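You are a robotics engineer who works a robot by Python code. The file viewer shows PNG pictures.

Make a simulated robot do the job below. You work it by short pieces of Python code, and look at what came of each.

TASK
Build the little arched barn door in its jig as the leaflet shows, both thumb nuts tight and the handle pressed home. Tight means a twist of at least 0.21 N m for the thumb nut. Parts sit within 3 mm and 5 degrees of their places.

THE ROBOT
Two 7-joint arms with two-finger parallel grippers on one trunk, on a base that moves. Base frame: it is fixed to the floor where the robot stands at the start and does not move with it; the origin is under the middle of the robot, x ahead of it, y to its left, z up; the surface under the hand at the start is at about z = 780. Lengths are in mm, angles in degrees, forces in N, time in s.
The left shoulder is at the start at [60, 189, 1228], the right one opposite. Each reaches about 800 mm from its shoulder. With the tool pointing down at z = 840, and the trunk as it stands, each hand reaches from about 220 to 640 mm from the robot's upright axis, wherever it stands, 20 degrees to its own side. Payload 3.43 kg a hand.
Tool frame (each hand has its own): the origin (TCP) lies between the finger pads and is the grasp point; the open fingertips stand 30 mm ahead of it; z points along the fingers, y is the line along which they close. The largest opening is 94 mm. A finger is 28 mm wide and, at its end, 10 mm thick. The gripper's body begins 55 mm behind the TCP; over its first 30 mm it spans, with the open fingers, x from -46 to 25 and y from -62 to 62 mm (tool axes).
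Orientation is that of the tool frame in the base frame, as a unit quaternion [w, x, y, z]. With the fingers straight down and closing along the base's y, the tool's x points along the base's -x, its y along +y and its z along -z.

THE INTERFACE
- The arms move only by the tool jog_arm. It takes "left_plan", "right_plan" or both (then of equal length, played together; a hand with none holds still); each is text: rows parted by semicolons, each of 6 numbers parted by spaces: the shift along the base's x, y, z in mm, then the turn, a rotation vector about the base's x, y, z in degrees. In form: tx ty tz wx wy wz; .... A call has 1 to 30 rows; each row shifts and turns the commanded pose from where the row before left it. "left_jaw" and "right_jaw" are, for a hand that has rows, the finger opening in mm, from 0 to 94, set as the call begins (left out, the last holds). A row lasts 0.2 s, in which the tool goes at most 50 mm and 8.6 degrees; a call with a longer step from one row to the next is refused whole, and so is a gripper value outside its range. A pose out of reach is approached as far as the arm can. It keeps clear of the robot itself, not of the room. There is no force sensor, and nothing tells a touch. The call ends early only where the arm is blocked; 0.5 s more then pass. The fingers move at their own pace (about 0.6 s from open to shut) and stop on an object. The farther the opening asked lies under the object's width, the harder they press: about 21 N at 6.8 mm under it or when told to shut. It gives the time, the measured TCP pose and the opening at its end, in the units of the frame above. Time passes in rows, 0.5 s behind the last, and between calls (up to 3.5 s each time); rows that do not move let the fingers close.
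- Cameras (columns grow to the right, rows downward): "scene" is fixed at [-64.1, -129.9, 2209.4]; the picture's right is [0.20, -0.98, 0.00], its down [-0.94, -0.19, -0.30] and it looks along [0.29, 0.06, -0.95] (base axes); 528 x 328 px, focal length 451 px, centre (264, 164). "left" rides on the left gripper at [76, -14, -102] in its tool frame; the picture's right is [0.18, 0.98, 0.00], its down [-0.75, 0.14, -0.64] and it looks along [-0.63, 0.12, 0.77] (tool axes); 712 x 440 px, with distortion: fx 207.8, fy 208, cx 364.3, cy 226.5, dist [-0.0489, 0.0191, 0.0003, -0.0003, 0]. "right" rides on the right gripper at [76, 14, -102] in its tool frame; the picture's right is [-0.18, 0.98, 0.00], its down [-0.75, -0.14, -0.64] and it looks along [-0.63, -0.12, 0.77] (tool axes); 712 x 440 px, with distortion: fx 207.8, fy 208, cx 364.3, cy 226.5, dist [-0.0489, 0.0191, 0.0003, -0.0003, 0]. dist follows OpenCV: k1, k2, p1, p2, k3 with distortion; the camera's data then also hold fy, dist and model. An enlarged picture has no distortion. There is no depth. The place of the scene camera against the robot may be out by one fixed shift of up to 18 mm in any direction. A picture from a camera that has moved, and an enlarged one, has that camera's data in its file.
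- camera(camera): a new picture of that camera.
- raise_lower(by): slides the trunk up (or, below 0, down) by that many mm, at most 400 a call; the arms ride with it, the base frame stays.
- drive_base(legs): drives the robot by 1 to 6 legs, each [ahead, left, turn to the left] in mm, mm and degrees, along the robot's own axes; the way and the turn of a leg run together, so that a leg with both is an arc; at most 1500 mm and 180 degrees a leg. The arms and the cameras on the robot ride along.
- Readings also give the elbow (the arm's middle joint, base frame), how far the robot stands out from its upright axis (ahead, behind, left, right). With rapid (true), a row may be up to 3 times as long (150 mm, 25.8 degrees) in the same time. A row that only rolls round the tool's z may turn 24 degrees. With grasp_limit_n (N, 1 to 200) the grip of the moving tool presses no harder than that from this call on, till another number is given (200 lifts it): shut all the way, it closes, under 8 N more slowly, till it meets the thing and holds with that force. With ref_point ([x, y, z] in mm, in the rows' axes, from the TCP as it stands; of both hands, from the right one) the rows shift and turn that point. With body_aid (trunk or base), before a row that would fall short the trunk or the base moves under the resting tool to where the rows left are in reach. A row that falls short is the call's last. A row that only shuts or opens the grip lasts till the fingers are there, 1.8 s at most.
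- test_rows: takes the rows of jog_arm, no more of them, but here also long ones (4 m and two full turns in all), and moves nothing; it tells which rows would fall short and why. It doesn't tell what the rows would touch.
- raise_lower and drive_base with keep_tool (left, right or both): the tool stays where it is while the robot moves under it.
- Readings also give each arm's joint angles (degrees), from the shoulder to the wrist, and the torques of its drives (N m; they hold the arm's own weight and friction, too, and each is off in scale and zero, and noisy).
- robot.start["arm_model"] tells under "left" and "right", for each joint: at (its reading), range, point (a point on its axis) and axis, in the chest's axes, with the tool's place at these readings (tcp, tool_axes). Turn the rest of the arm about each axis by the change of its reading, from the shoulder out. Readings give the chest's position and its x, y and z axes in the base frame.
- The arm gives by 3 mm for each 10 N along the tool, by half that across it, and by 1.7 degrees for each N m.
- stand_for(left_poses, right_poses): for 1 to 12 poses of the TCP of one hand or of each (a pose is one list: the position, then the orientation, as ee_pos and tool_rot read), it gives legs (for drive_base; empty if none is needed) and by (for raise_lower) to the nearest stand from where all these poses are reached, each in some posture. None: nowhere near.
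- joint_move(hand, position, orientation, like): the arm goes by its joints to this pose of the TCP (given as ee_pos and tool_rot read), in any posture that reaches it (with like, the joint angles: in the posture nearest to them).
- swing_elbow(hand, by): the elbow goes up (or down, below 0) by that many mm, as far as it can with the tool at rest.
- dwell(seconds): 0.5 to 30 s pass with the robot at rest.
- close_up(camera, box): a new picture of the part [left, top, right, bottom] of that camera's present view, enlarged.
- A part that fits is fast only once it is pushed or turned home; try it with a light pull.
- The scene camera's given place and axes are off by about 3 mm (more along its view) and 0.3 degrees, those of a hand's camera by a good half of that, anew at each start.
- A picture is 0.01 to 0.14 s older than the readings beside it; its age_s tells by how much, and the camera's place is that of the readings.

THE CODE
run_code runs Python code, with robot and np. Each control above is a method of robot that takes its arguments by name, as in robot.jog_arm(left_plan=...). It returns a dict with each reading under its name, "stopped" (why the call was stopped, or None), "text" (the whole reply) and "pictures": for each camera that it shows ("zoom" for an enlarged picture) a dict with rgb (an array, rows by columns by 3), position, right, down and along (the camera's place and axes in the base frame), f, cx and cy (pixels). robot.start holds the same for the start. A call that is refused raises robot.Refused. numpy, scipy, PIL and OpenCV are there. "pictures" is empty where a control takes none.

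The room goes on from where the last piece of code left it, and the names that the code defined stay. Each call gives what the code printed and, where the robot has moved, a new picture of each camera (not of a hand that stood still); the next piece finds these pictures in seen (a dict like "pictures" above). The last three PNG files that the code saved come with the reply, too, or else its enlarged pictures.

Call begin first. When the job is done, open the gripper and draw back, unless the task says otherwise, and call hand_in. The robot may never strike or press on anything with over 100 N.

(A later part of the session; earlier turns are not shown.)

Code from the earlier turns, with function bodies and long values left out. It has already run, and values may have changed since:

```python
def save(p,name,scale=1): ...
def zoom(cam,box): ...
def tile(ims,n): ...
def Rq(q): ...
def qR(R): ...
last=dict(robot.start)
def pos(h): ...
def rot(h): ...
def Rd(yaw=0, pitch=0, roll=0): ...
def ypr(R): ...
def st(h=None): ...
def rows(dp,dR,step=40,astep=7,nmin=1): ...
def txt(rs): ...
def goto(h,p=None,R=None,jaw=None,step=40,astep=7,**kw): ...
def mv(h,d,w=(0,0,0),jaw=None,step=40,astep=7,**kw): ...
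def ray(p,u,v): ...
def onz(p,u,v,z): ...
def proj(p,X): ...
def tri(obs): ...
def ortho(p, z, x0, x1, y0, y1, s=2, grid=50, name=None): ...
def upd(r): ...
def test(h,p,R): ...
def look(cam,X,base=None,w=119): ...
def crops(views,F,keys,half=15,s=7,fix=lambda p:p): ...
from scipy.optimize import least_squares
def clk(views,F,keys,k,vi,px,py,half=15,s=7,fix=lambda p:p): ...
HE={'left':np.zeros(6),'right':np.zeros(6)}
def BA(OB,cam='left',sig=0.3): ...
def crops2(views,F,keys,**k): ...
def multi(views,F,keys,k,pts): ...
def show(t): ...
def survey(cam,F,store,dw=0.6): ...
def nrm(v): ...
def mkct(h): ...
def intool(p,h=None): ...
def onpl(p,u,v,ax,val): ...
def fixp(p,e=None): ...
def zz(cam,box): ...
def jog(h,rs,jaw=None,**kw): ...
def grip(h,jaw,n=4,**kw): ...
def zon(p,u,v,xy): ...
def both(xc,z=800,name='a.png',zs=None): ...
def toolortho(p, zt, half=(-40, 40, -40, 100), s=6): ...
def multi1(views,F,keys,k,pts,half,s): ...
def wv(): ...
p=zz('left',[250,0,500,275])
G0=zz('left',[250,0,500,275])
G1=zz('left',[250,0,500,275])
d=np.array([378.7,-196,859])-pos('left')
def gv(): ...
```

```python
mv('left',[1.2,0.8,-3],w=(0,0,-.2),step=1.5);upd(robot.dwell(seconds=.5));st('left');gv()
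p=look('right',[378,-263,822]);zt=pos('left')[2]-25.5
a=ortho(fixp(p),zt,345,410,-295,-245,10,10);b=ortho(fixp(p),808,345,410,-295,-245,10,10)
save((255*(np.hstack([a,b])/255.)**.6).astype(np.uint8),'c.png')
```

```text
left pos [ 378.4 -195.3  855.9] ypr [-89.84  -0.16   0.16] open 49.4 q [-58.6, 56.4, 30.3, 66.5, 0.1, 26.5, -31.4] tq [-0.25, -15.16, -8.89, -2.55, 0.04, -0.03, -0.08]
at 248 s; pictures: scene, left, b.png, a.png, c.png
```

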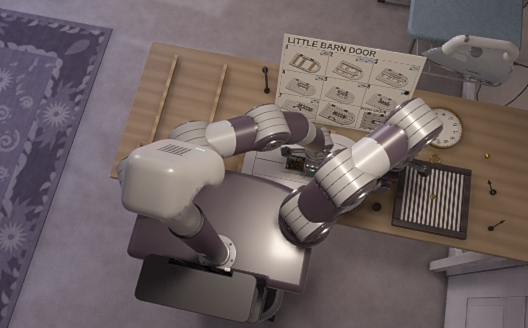

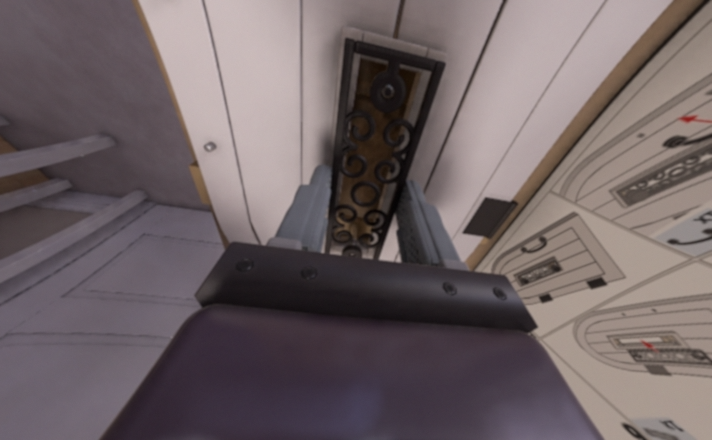

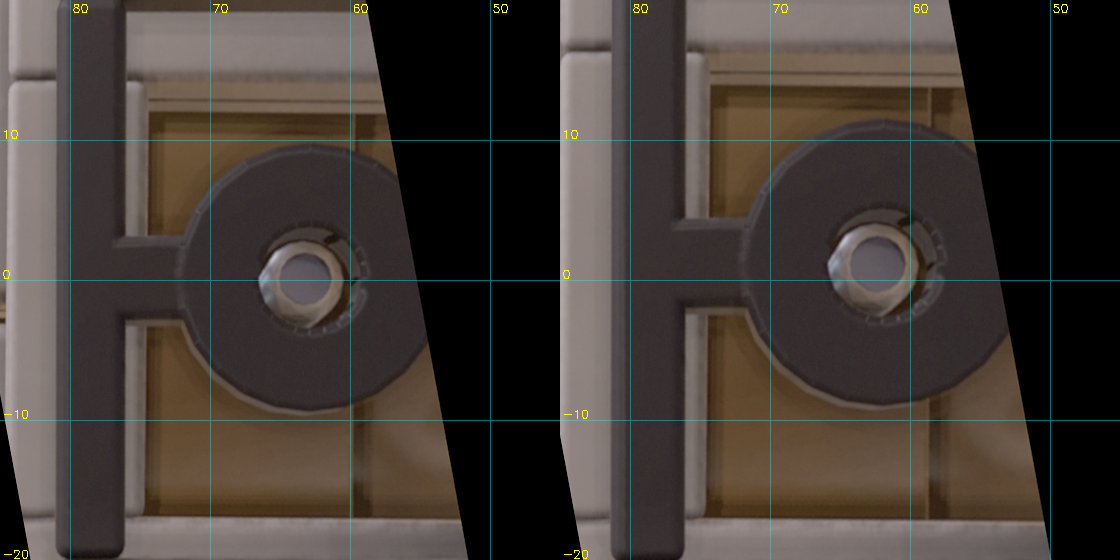

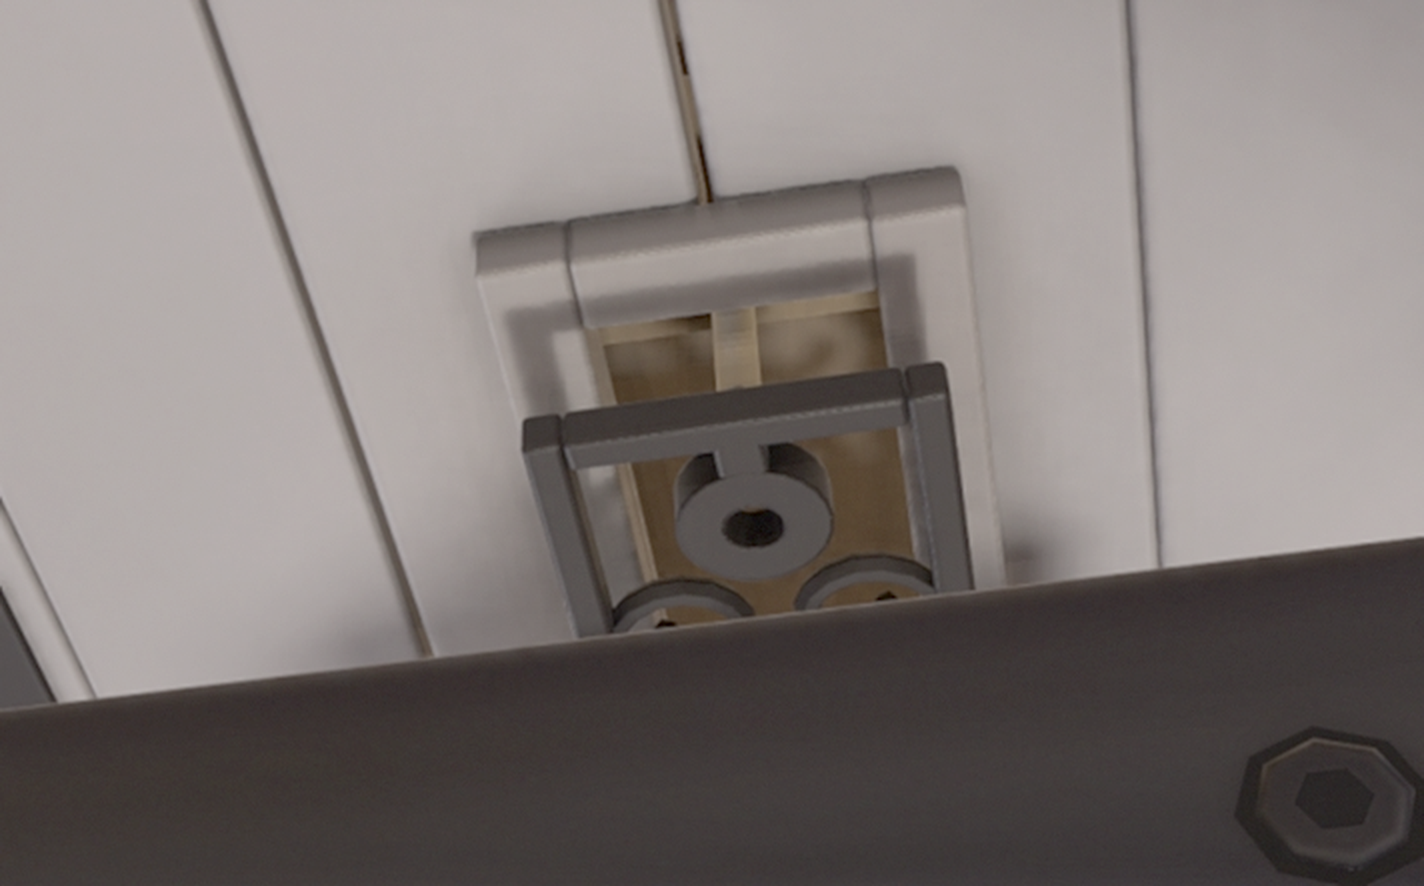

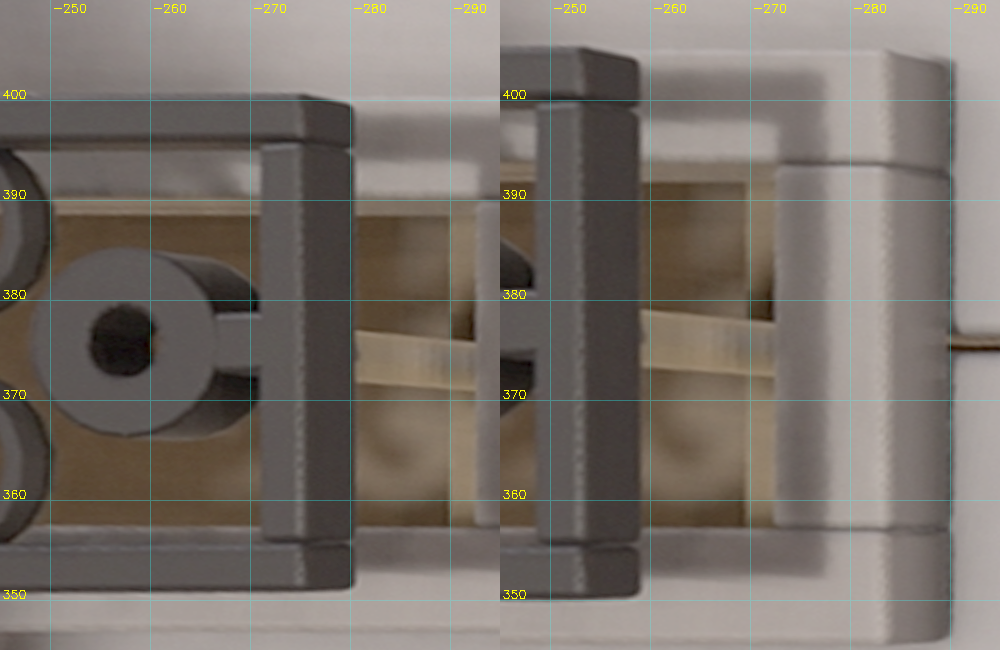

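```python
mv('left',[0.4,-0.3,0],w=(0,0,-.45));st('left')
for i in range(7):
    mv('left',[0,0,-2.3],step=1.2);st('left')
    if abs(last['left_joint torques'][5])>.3 or last['left_joint torques'][2]>-7.7: break
upd(robot.dwell(seconds=.5));gv()
```

```text
left pos [ 379.1 -195.2  854.1] ypr [-90.32  -0.16   0.  ] open 49.4 q [-58.5, 56.6, 30.1, 66.3, 0.2, 26.7, -32.0] tq [0.0, -15.3, -8.7, -2.6, -0.04, -0.06, -0.04]
left pos [ 379.  -195.9  853.6] ypr [-90.32  -0.16   0.  ] open 49.4 q [-58.6, 57.0, 30.0, 66.0, 0.2, 26.7, -31.9] tq [-0.04, -15.92, -8.69, -2.17, 0.02, -0.08, -0.02]
left pos [ 379.2 -195.8  851.3] ypr [-90.49  -0.16   0.  ] open 49.4 q [-58.5, 57.5, 30.0, 65.6, 0.2, 26.7, -32.0] tq [0.14, -15.82, -8.97, -2.71, 0.03, -0.15, -0.12]
left pos [ 379.  -194.9  849.2] ypr [-90.32  -0.16   0.  ] open 49.4 q [-58.5, 57.8, 30.0, 65.4, 0.2, 26.5, -32.0] tq [-0.05, -15.65, -8.61, -2.23, -0.06, -0.04, -0.04]
left pos [ 378.9 -195.3  845.7] ypr [-90.32   0.     0.  ] open 49.4 q [-58.6, 58.3, 30.0, 65.1, 0.2, 26.4, -31.8] tq [-0.2, -15.58, -8.55, -2.61, 0.03, -0.09, -0.11]
left pos [ 378.8 -195.4  844.5] ypr [-90.32   0.     0.  ] open 49.4 q [-58.6, 58.6, 29.9, 64.8, 0.2, 26.4, -31.9] tq [-0.15, -15.31, -8.59, -2.69, -0.06, -0.14, -0.01]
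left pos [ 378.7 -195.2  842.5] ypr [-90.49  -0.24   0.08] open 49.4 q [-58.6, 58.8, 30.1, 64.8, 0.1, 26.0, -32.0] tq [-0.97, -15.2, -8.59, -2.37, 0.02, 0.1, -0.11]
left pos [ 378.6 -194.9  840. ] ypr [-90.65  -0.24   0.08] open 49.4 q [-58.5, 59.4, 29.9, 64.4, 0.3, 26.1, -32.4] tq [-0.09, -15.25, -9.01, -2.69, 0.0, 0.05, -0.11]
at 255 s; pictures: scene, left, b.png, a.png
```

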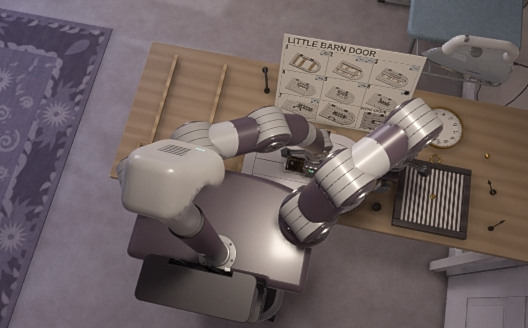

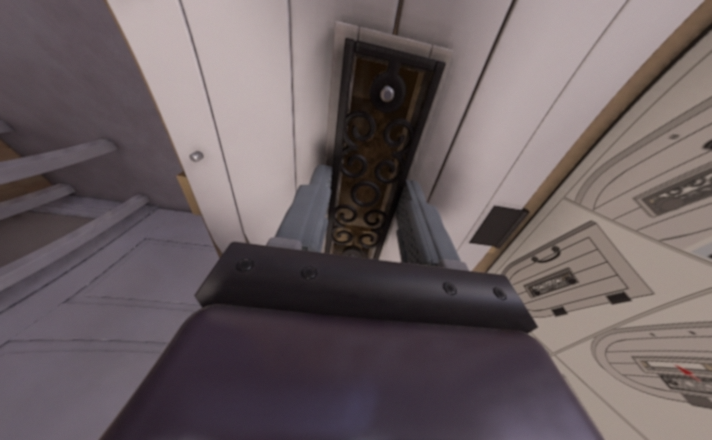

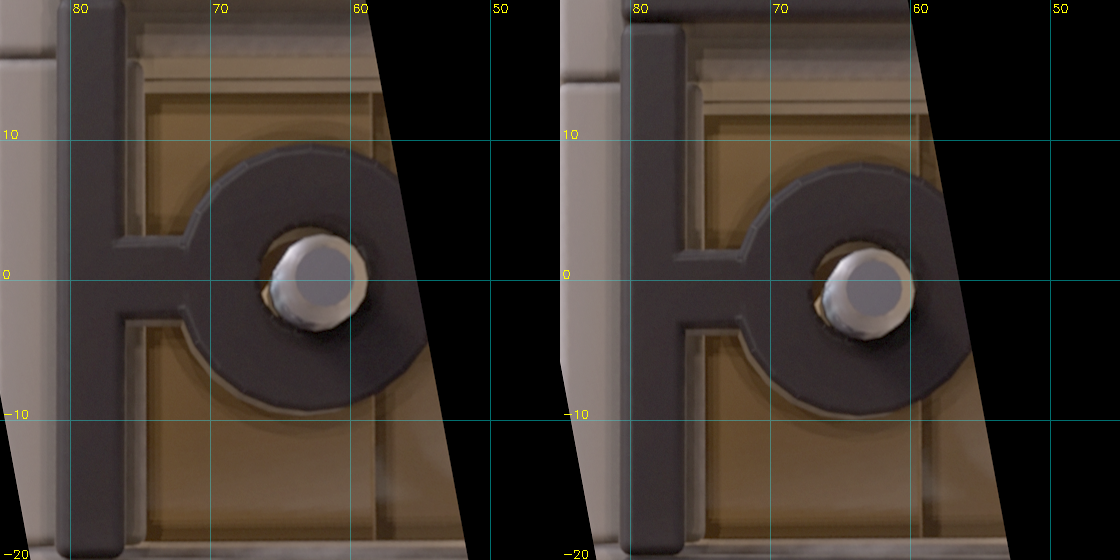

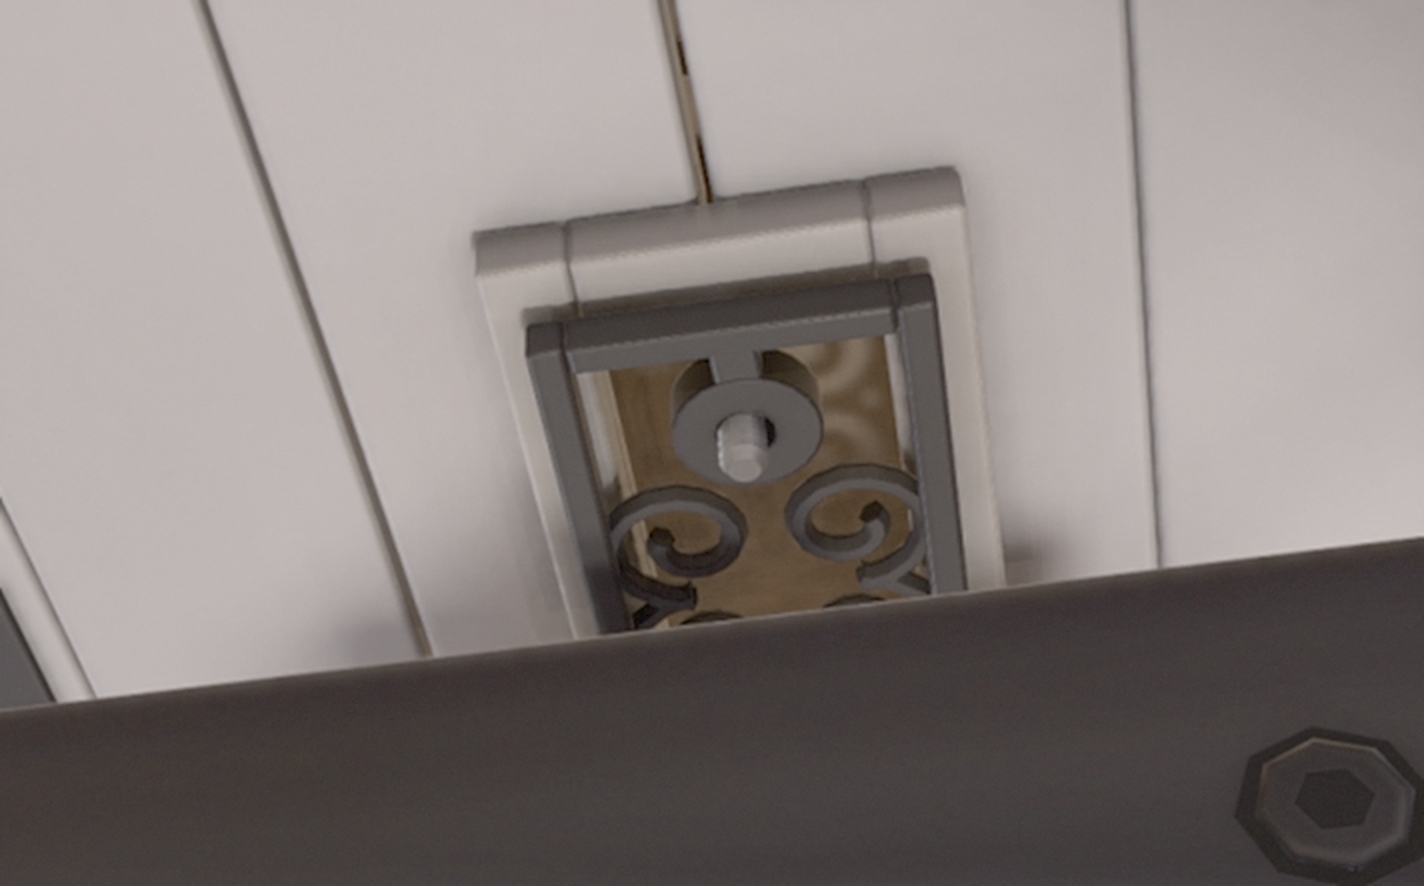

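```python
mv('left',[0,0,-1.3],w=(0,0,.3),step=1.2);st('left')
mv('left',[0,0,-1.3],step=1.2);st('left')
grip('left',62,n=4);st('left')
mv('left',[0,0,45],step=10,jaw=94)
goto('left',[392,-60,880],Rd(-90));upd(robot.dwell(seconds=.5))
def gam(p,g=.6): return (255*((p['rgb'] if isinstance(p,dict) else p)/255.)**g).astype(np.uint8)
p=look('left',[378,-125,815]);a=gam(p)[:430]
p=look('right',[378,-263,815]);save(np.vstack([a,gam(p)[:430]]),'b.png',1.6)
```

```text
left pos [ 378.5 -195.3  838.5] ypr [-90.65   0.25   0.4 ] open 49.4 q [-58.8, 59.7, 29.8, 64.1, -0.8, 26.1, -31.1] tq [0.14, -15.43, -8.41, -2.09, 0.12, -0.08, -0.1]
left pos [ 378.3 -195.2  838.4] ypr [-90.16   0.08   0.24] open 49.4 q [-58.8, 59.6, 29.9, 64.2, -0.7, 26.0, -30.8] tq [-0.53, -14.41, -7.75, -1.87, 0.27, -0.44, -0.03]
left pos [ 379.  -195.   837.9] ypr [-90.16  -0.32   0.32] open 61.7 q [-58.6, 59.7, 30.0, 64.2, -0.2, 25.7, -31.4] tq [0.45, -14.9, -8.19, -2.24, -0.04, -0.14, -0.09]
at 261 s; pictures: scene, left, b.png
```

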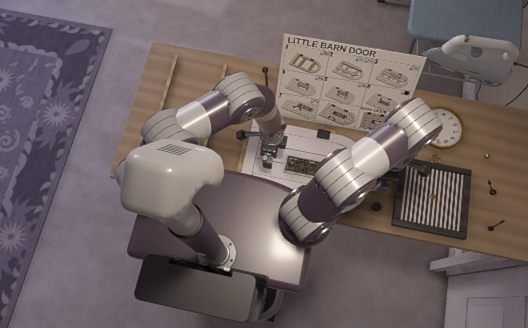

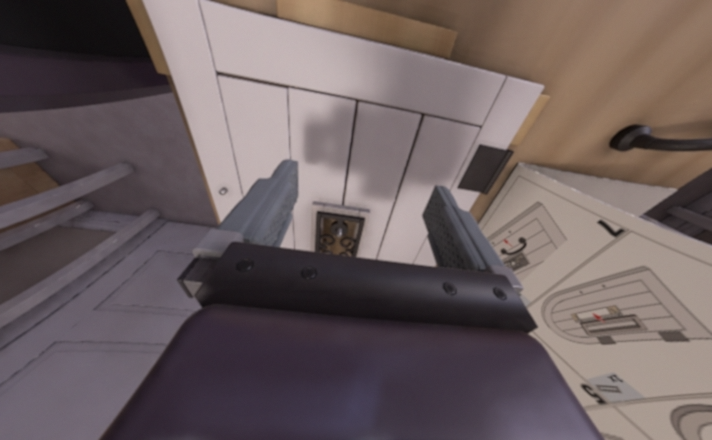

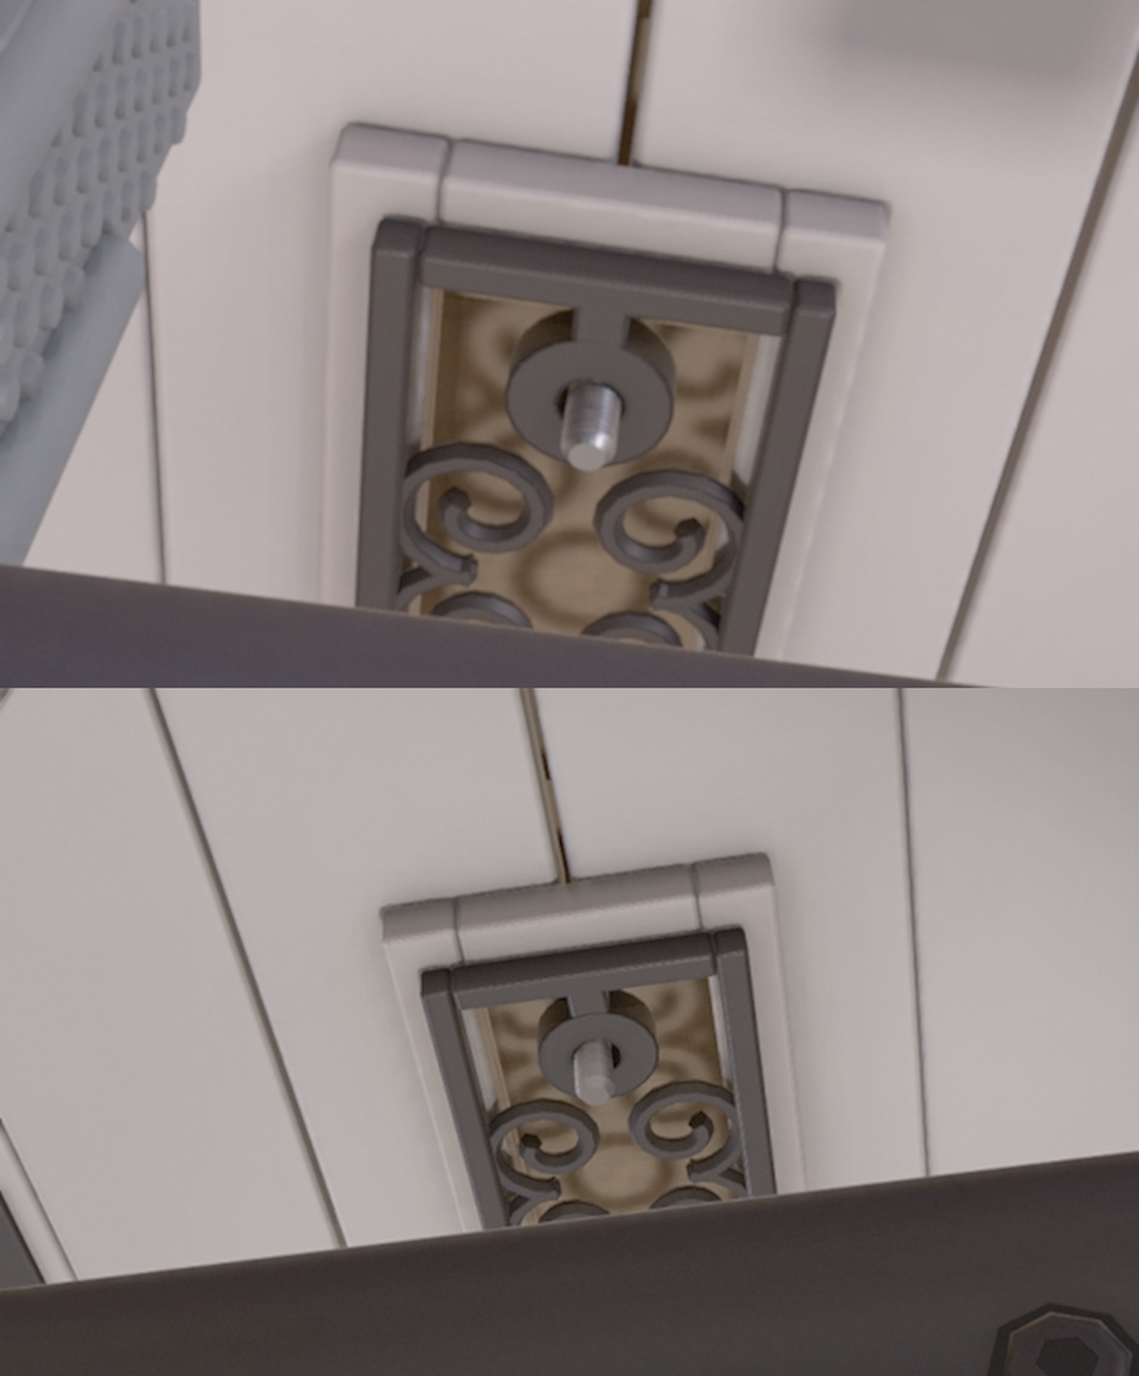

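```python
goto('left',[420,170,960],Rd(-90))
FN={'s1':[378.8,-133.2,821.5],'s2':[378.5,-262.6,821.5],'n1':[480,-418,795],'n2':[322,-430,795]}
v6=[]
for P,yaw in (([400,-370,900],90),([400,-240,900],90),([420,-300,900],0),([400,-300,900],-90),([390,-170,900],-90),([390,-300,900],-170)):
    goto('right',P,Rd(yaw));st('right');survey('right',FN,v6)
save(gam(crops(v6,FN,list(FN),half=21,s=5,fix=fixp),.7),'a.png')
```

```text
right pos [ 400.4 -371.7  899.8] ypr [89.68  0.08 -0.08] open 94.2 q [35.7, 32.2, 41.4, 99.8, 0.6, 6.4, -126.0] tq [0.07, -12.93, -6.75, -1.52, 0.09, 0.0, -0.06]
right pos [ 400.1 -241.1  901.7] ypr [90.   -0.16 -0.16] open 94.2 q [11.7, 19.2, 56.0, 103.0, 10.0, 1.4, -111.8] tq [0.08, -10.73, -6.3, -1.0, 0.05, 0.02, -0.01]
right pos [ 418.2 -299.2  898.6] ypr [ 0.23 -0.    0.23] open 94.2 q [22.2, 39.4, 26.4, 114.2, 43.1, 0.2, -65.5] tq [-0.59, -13.36, -5.96, -1.01, 0.08, 0.0, 0.03]
right pos [ 401.  -302.1  900.6] ypr [-90.41   0.16  -0.32] open 94.2 q [23.9, 32.4, 36.8, 111.1, 83.8, -0.1, -17.3] tq [-0.11, -12.02, -6.13, -0.76, -0.07, 0.06, -0.04]
right pos [ 390.7 -167.3  901.1] ypr [-90.16  -0.24   0.08] open 94.2 q [-5.1, 17.3, 58.3, 104.2, 96.2, -0.2, -0.9] tq [0.27, -10.21, -5.94, -0.59, -0.07, 0.05, -0.05]
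right pos [ 389.8 -302.6  898.3] ypr [-170.24    0.1     0.12] open 94.2 q [24.9, 26.3, 48.4, 105.1, 118.4, -0.1, 26.9] tq [-0.61, -11.89, -6.01, -1.12, 0.02, -0.05, -0.01]
at 280 s; pictures: scene, right, left, a.png
```

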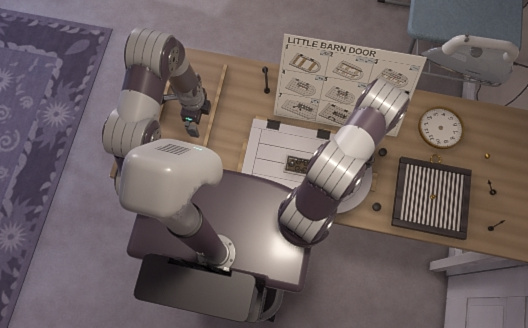

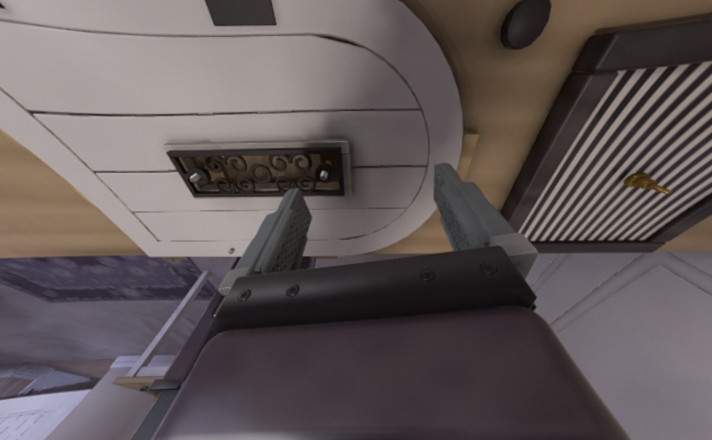

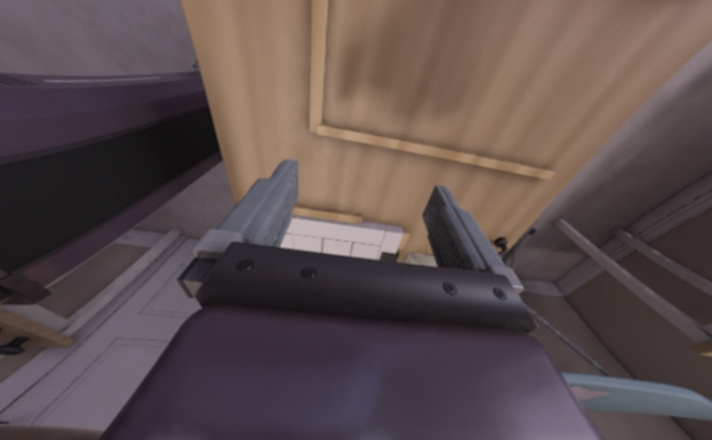

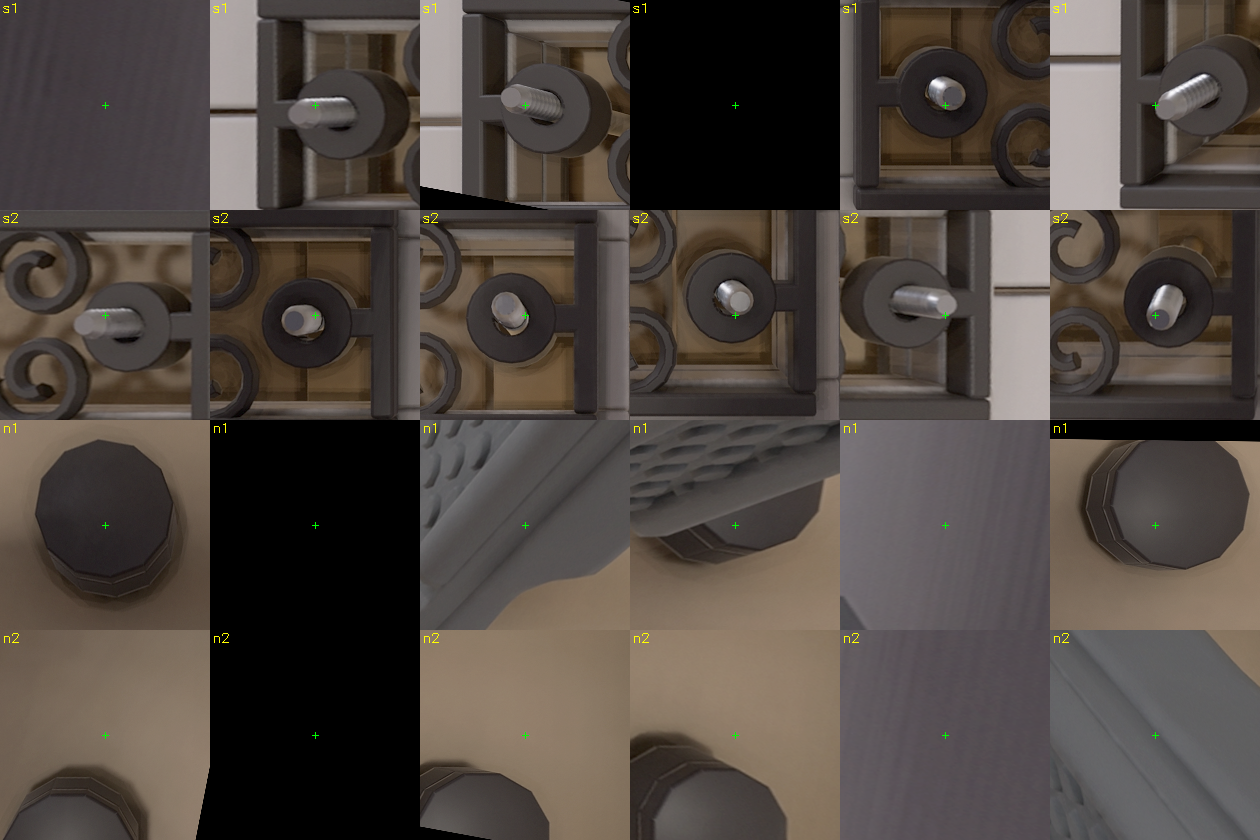

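```python
OR={}
for k,pts in {'s1':[(300,114),(513,97),(951,96),(1167,110)],'s2':[(86,324),(297,321),(505,305),(739,301),(946,305),(1160,319)]}.items():
    OR[k]=[clk(v6,FN,list(FN),k,int(px//210),px,py,half=21,s=5,fix=fixp) for px,py in pts]
eR,PR=BA(OR,'right',sig=.5)
F1=zz('right',[235,160,354,233]);F2=zz('right',[385,140,504,213]);save(np.vstack([gam(F1)[:430],gam(F2)[:430]]),'a.png',1.5)
```

```text
e [ 1.45 -1.64 -0.03  0.12  0.15 -0.02] sd [0.53 0.54 1.5  0.12 0.15 0.12] rms 0.2834789415193161
s1 [ 378.72 -132.5   821.01] [0.35 0.46 1.63] [0.38, 0.28, 0.2, 0.18]
s2 [ 378.88 -261.01  821.14] [0.22 0.23 1.67] [0.26, 0.42, 0.53, 0.66, 0.39, 0.28]
at 280 s; pictures: a.png
```

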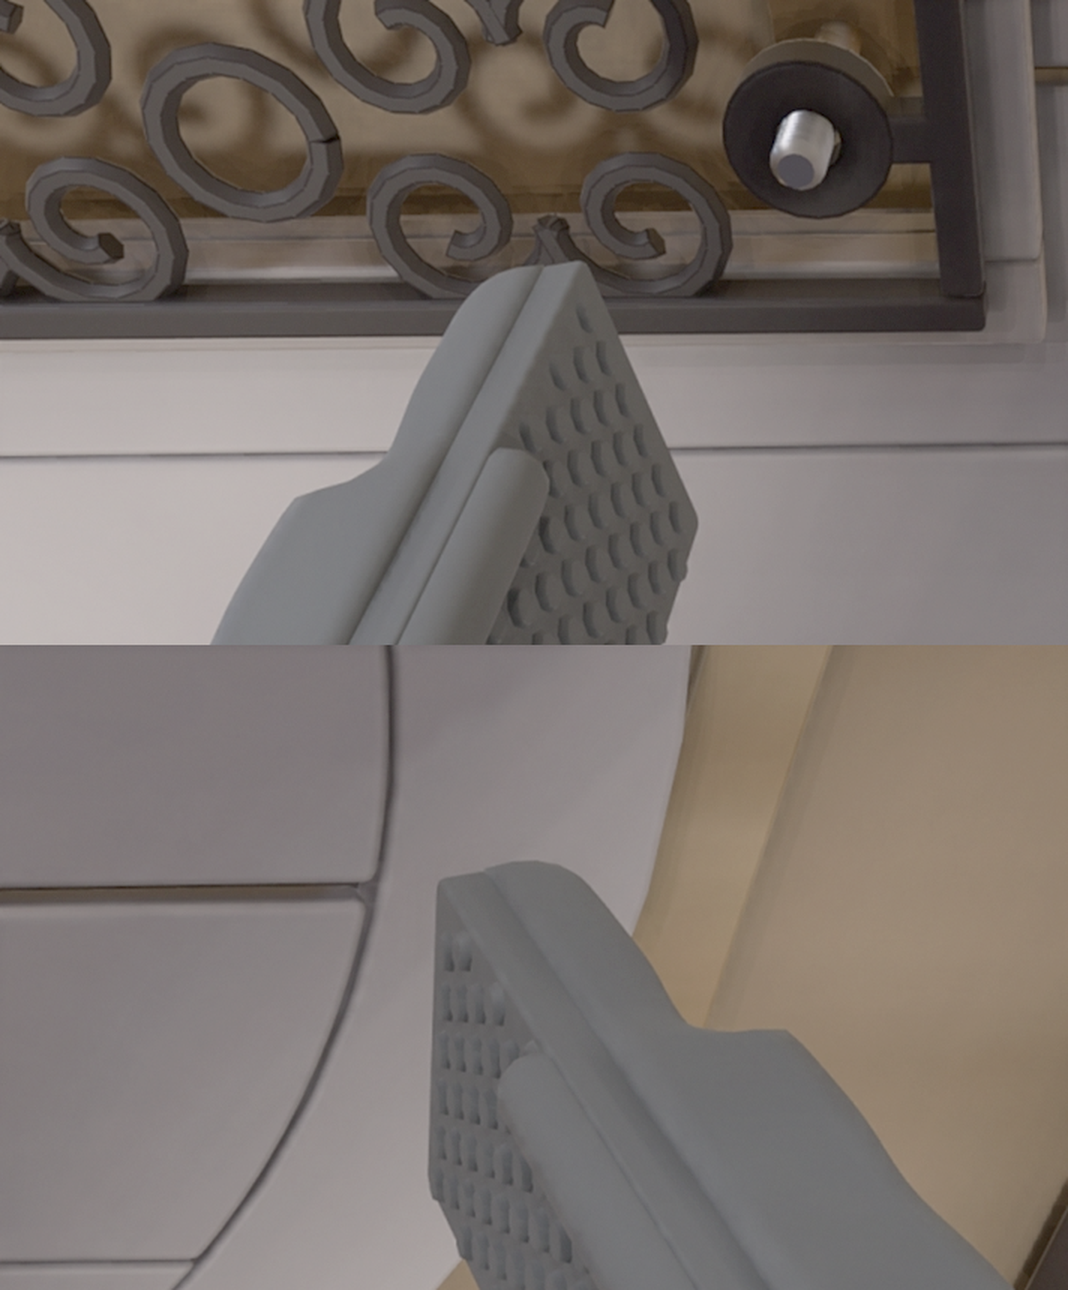

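```python
HE['right']=eR.copy()
a=intool(F1);b=intool(F2)
fo=[(F1,581/1.5,262/1.5,[14,-48.5,30]),(F1,698/1.5,524/1.5,[-14,-48.5,30]),(F2,437/1.5,236/1.5,[14,48.5,30]),(F2,428/1.5,545/1.5,[-14,48.5,30])]
for p,u,v,X in fo: print(onpl(intool(p),u,v,1,X[1]))
def res(x):
    e=x[:6];HE['right']=e;o=[e[:3]/1.5,e[3:]/.2]
    for i,k in enumerate(OR):
        X=x[6+3*i:9+3*i]
        for p,u,v in OR[k]:
            q=fixp(p);o.append((proj(q,X)[0]-[u,v])*((X-q['position'])@q['along'])/q['f']/.5)
    for p,u,v,X in fo:
        q=intool(p);X=np.array(X,float);o.append((proj(q,X)[0]-[u,v])*((X-q['position'])@q['along'])/q['f']/.25)
    return np.concatenate(o)
s=least_squares(res,np.r_[eR,PR['s1'],PR['s2']]);HE['right']=s.x[:6].copy();print(s.x,s.fun[-8:]*.25)
n1,_=tri(multi1(v6,FN,list(FN),'n1',[(105,508),(1181,503)],21,5));print(n1,_)
goto('right',[390,-330,960],Rd(-90))
r=upd(robot.joint_move(hand='right',position=[420,-380,960],orientation=qR(Rd(0)),like=[35,30,30,100,0,20,-35]));st('right')
```

```text
[ 12.41 -48.5   31.7 ]
[-15.62 -48.5   32.08]
[12.34 48.5  32.05]
[-15.93  48.5   31.7 ]
[   2.96   -1.62   -0.81    0.13   -0.05   -0.04  378.52 -131.49  820.94  378.69 -260.83  821.04] [-0.37 -0.15 -0.39  0.12  0.3  -0.13  0.18 -0.39]
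[ 482.73 -419.39  799.77] [1.59, 1.59]
right pos [ 419.4 -379.5  959.7] ypr [0.   0.11 0.  ] open 94.2 q [34.9, 30.3, 23.5, 111.0, -0.2, 15.2, -34.7] tq [-0.43, -13.54, -7.02, -2.28, -0.05, -0.02, 0.01]
at 286 s; pictures: scene, right
```

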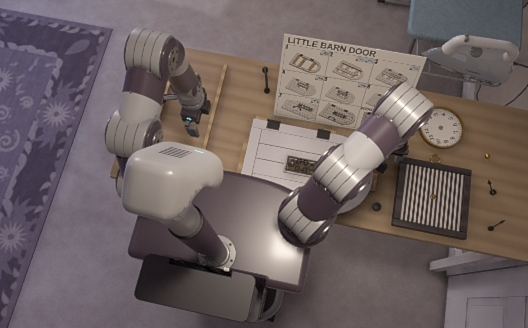

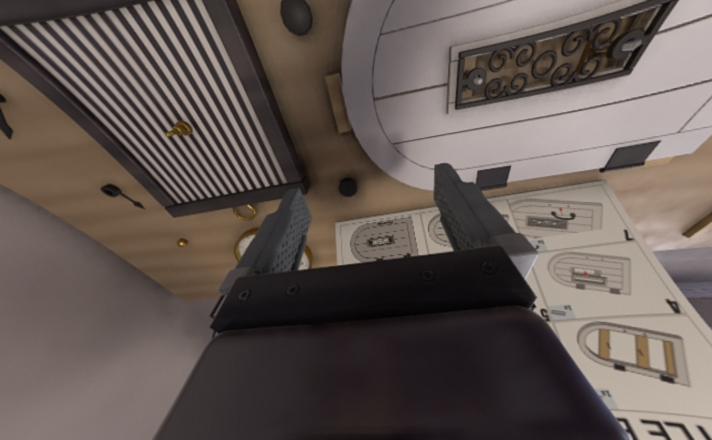

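```python
FM={'n1':[482,-419,796],'n2':[304,-427,796]}
v7=[]
for P,yaw in (([480,-410,880],0),([495,-360,880],90),([490,-430,870],90),([390,-425,880],0),([318,-370,880],90),([312,-440,870],90)):
    goto('right',P,Rd(yaw));st('right');survey('right',FM,v7)
save(gam(crops(v7,FM,list(FM),half=21,s=5,fix=fixp),.7),'a.png')
save(gam(v7[-1]['n2']),'b.png',2)
```

```text
right pos [ 481.3 -411.5  877.6] ypr [-0.11  0.11  0.11] open 94.2 q [33.3, 52.2, 20.5, 89.9, -0.2, 17.5, -33.0] tq [-0.45, -16.59, -7.38, -2.27, 0.09, -0.01, -0.04]
right pos [ 493.9 -361.8  883.1] ypr [90.49 -0.24  0.08] open 94.2 q [26.4, 49.1, 23.4, 91.9, 1.2, 15.8, -118.0] tq [-0.14, -15.45, -7.78, -2.55, -0.01, 0.06, -0.03]
right pos [ 489.1 -428.1  869.6] ypr [90.16 -0.24  0.08] open 94.2 q [34.8, 55.6, 20.8, 83.9, 0.3, 19.8, -125.3] tq [-0.05, -16.77, -7.59, -2.69, 0.0, -0.05, 0.0]
right pos [ 390.5 -425.3  879.6] ypr [-0.57 -0.11  0.  ] open 94.2 q [43.9, 44.4, 29.6, 99.4, 1.6, 6.5, -44.8] tq [-0.65, -13.98, -6.85, -1.65, -0.04, 0.1, 0.01]
right pos [ 318.9 -368.   880.6] ypr [90.24 -0.08 -0.24] open 94.2 q [46.2, 19.5, 65.5, 95.1, -38.6, -0.3, -97.9] tq [-0.17, -10.13, -6.2, -0.59, 0.07, 0.02, 0.04]
right pos [ 312.2 -439.4  870. ] ypr [90.16  0.24  0.24] open 94.2 q [56.1, 39.0, 40.1, 100.5, -44.2, 0.4, -102.0] tq [-0.31, -12.37, -6.88, -0.66, 0.06, -0.01, 0.01]
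at 301 s; pictures: scene, right, a.png, b.png
```

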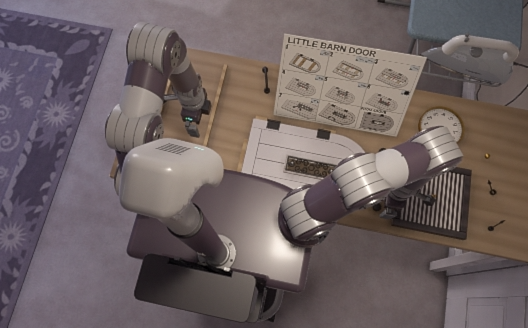

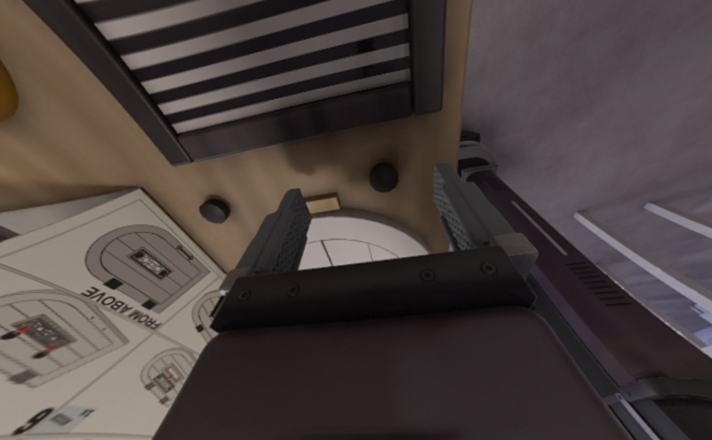

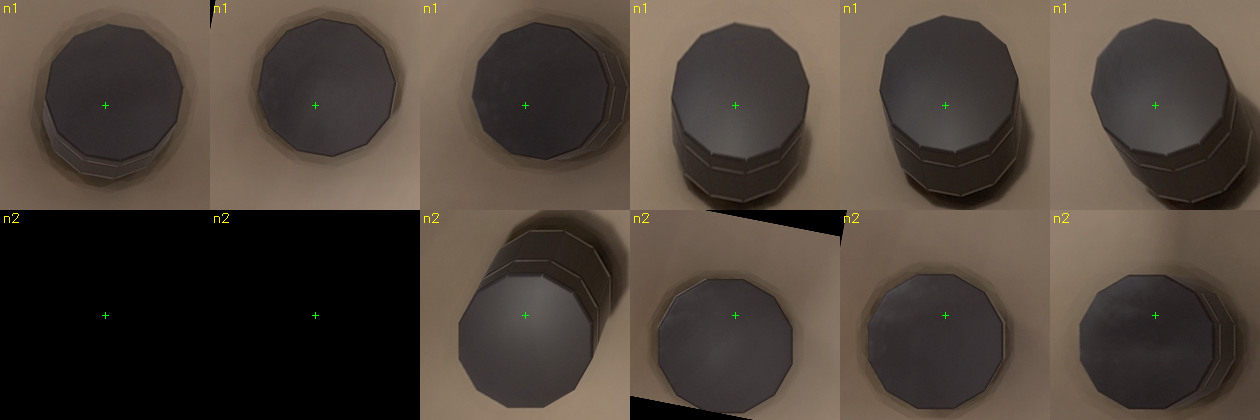

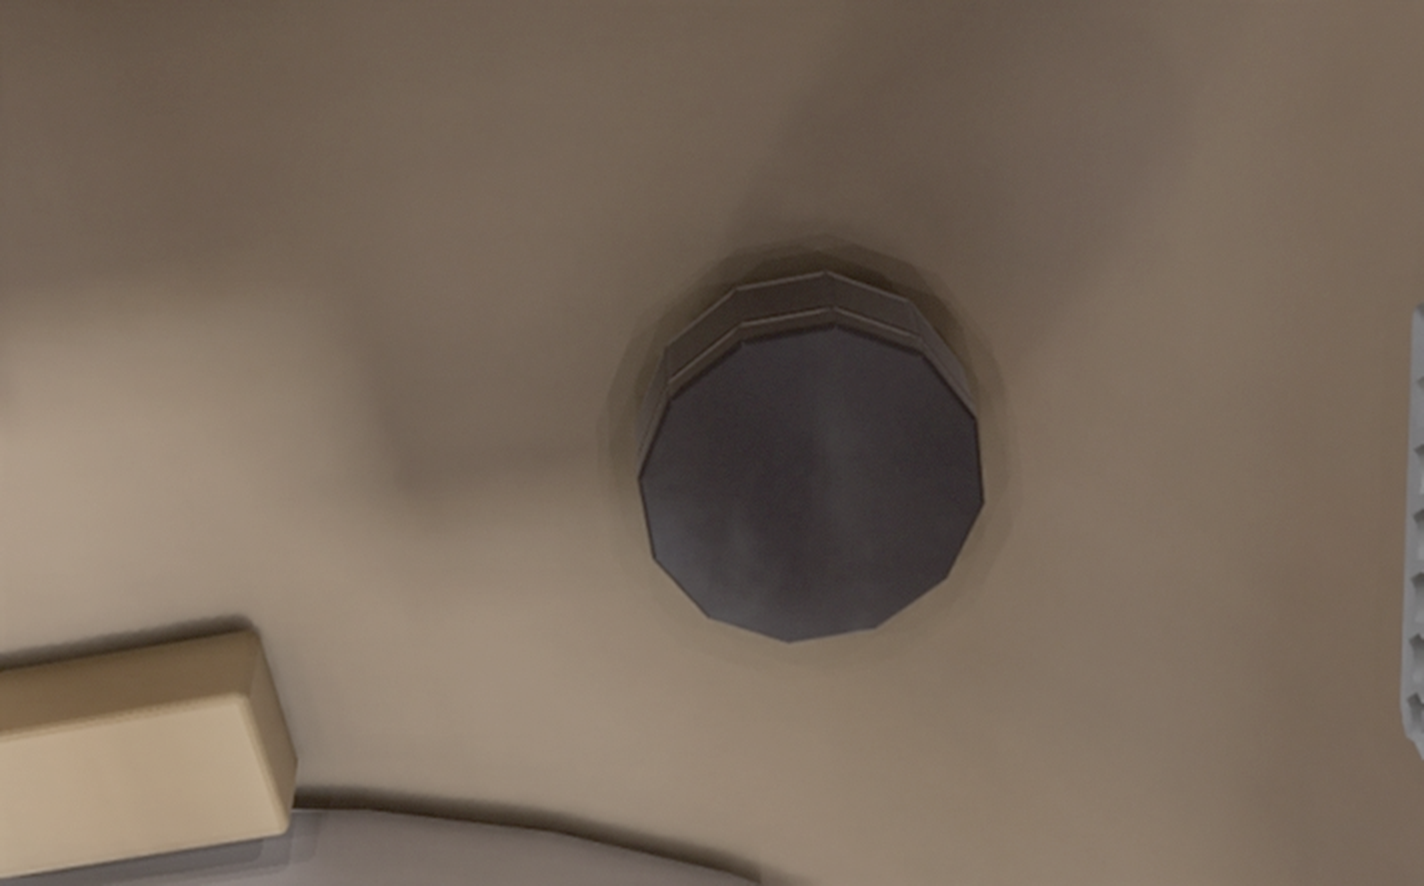

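```python
goto('right',[390,-400,960],Rd(90))
r=upd(robot.drive_base(legs=[[-85,0,0]]));print(last['robot x, y, heading'])
r=upd(robot.joint_move(hand='right',position=[305,-400,950],orientation=qR(Rd(90)),like=[40,30,30,100,0,20,-130]));st('right')
goto('right',[299,-425.5,860],Rd(90),jaw=50);upd(robot.dwell(seconds=.6));st('right')
p=look('right',[298.4,-425.5,795]);save(gam(toolortho(p,pos('right')[2]-795.3,(-25,25,-25,25),s=14)),'a.png')
```

```text
[-2.9, 1.3, -0.3]
right pos [ 305.8 -400.2  950.6] ypr [89.84  0.    0.16] open 94.2 q [40.5, 49.2, -13.2, 133.9, 0.2, 10.0, -130.8] tq [-0.41, -13.57, -5.48, -1.74, 0.04, -0.07, -0.03]
right pos [ 297.4 -424.5  858.4] ypr [90.   -0.08  0.08] open 49.9 q [44.5, 65.6, -8.8, 122.4, -0.8, 0.8, -133.8] tq [-0.15, -15.56, -5.78, -0.83, 0.0, -0.03, -0.03]
at 307 s; pictures: scene, right, left, a.png
```

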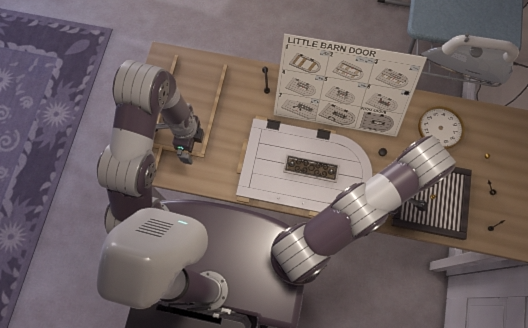

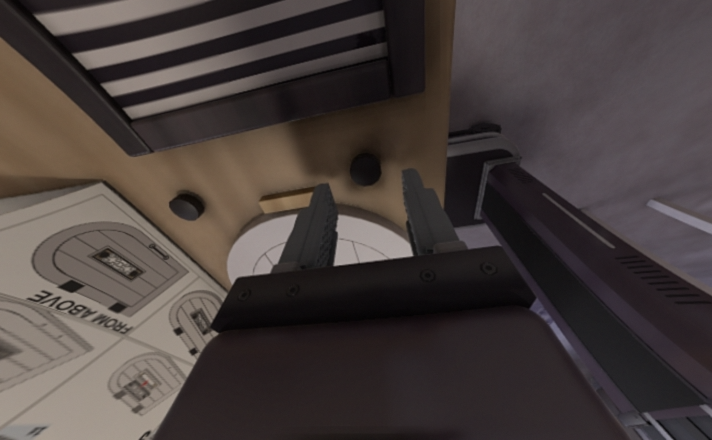

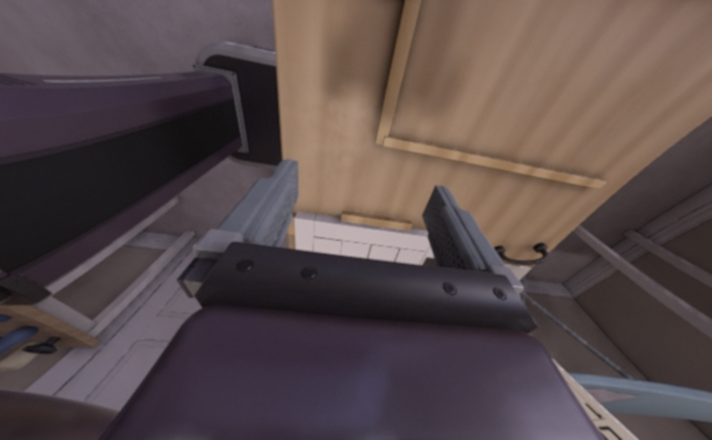

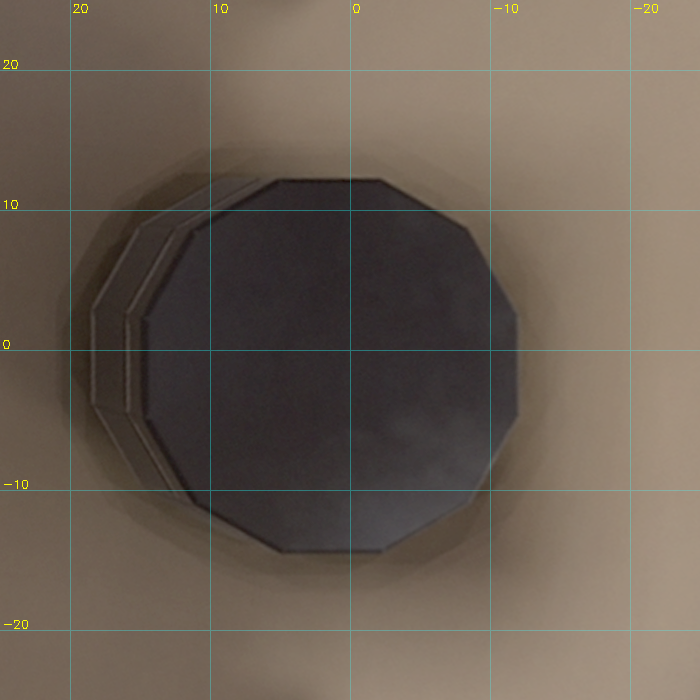

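```python
r=upd(robot.raise_lower(by=-90,keep_tool='both'));st()
r=upd(robot.swing_elbow(hand='right',by=40));st('right')
upd(robot.dwell(seconds=.6))
p=look('right',[298.4,-425.5,795]);save(gam(toolortho(p,pos('right')[2]-795.3,(-25,25,-25,25),s=14)),'a.png')
```

```text
left pos [334.2 170.  962.1] ypr [-90.32  -0.    -0.32] open 93.8 q [-3.9, 12.3, 15.1, 129.3, 0.2, 23.5, -86.5] tq [-0.13, -7.3, -5.87, -2.32, 0.06, -0.13, -0.05]
right pos [ 297.7 -424.5  858.9] ypr [90.   -0.08  0.08] open 49.9 q [44.5, 50.7, -11.7, 130.0, 0.1, 11.0, -134.6] tq [-0.2, -13.69, -5.77, -2.23, 0.05, -0.06, -0.04]
  >> right hand out of reach, approached as far as the arm can: row 1
right pos [ 297.7 -424.5  858.5] ypr [90.   -0.08  0.08] open 49.9 q [44.5, 50.8, -11.6, 130.0, 0.1, 10.9, -134.6] tq [-0.28, -14.08, -5.83, -1.96, 0.01, -0.01, -0.02]
at 310 s; pictures: scene, a.png
```

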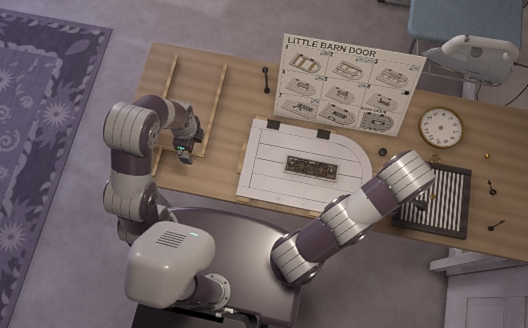

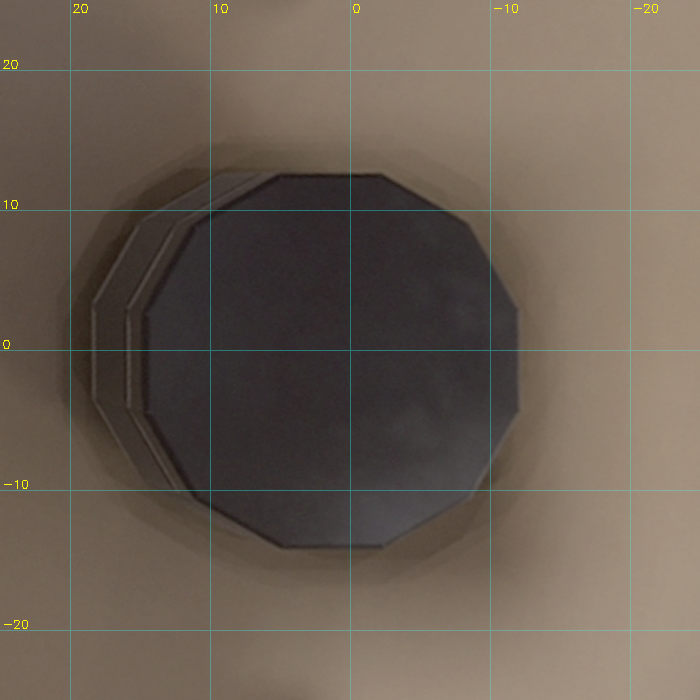

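```python
def t2b(h,v): return rot(h).apply(np.array(v,float))
def nutpic(zt,h='right',name='a.png',half=22,s=14):
    p=zz(h,[305,140,424,214]);im=toolortho(p,zt,(-half,half,-half,half),s=s)
    if name: save(gam(im),name)
    return p,im
mv('right',t2b('right',[1.2,-0.8,0])+[0,0,-32],step=8)
d=816.3-pos('right')[2];mv('right',[0,0,d],step=3);upd(robot.dwell(seconds=.6));st('right')
nutpic(21);
```

```text
right pos [ 299.8 -425.1  817.4] ypr [90.   -0.08  0.08] open 49.9 q [44.4, 57.1, -9.2, 126.4, 0.2, 5.8, -134.6] tq [-0.26, -14.82, -5.94, -1.42, 0.01, 0.0, -0.01]
at 314 s; pictures: scene, right, a.png
```

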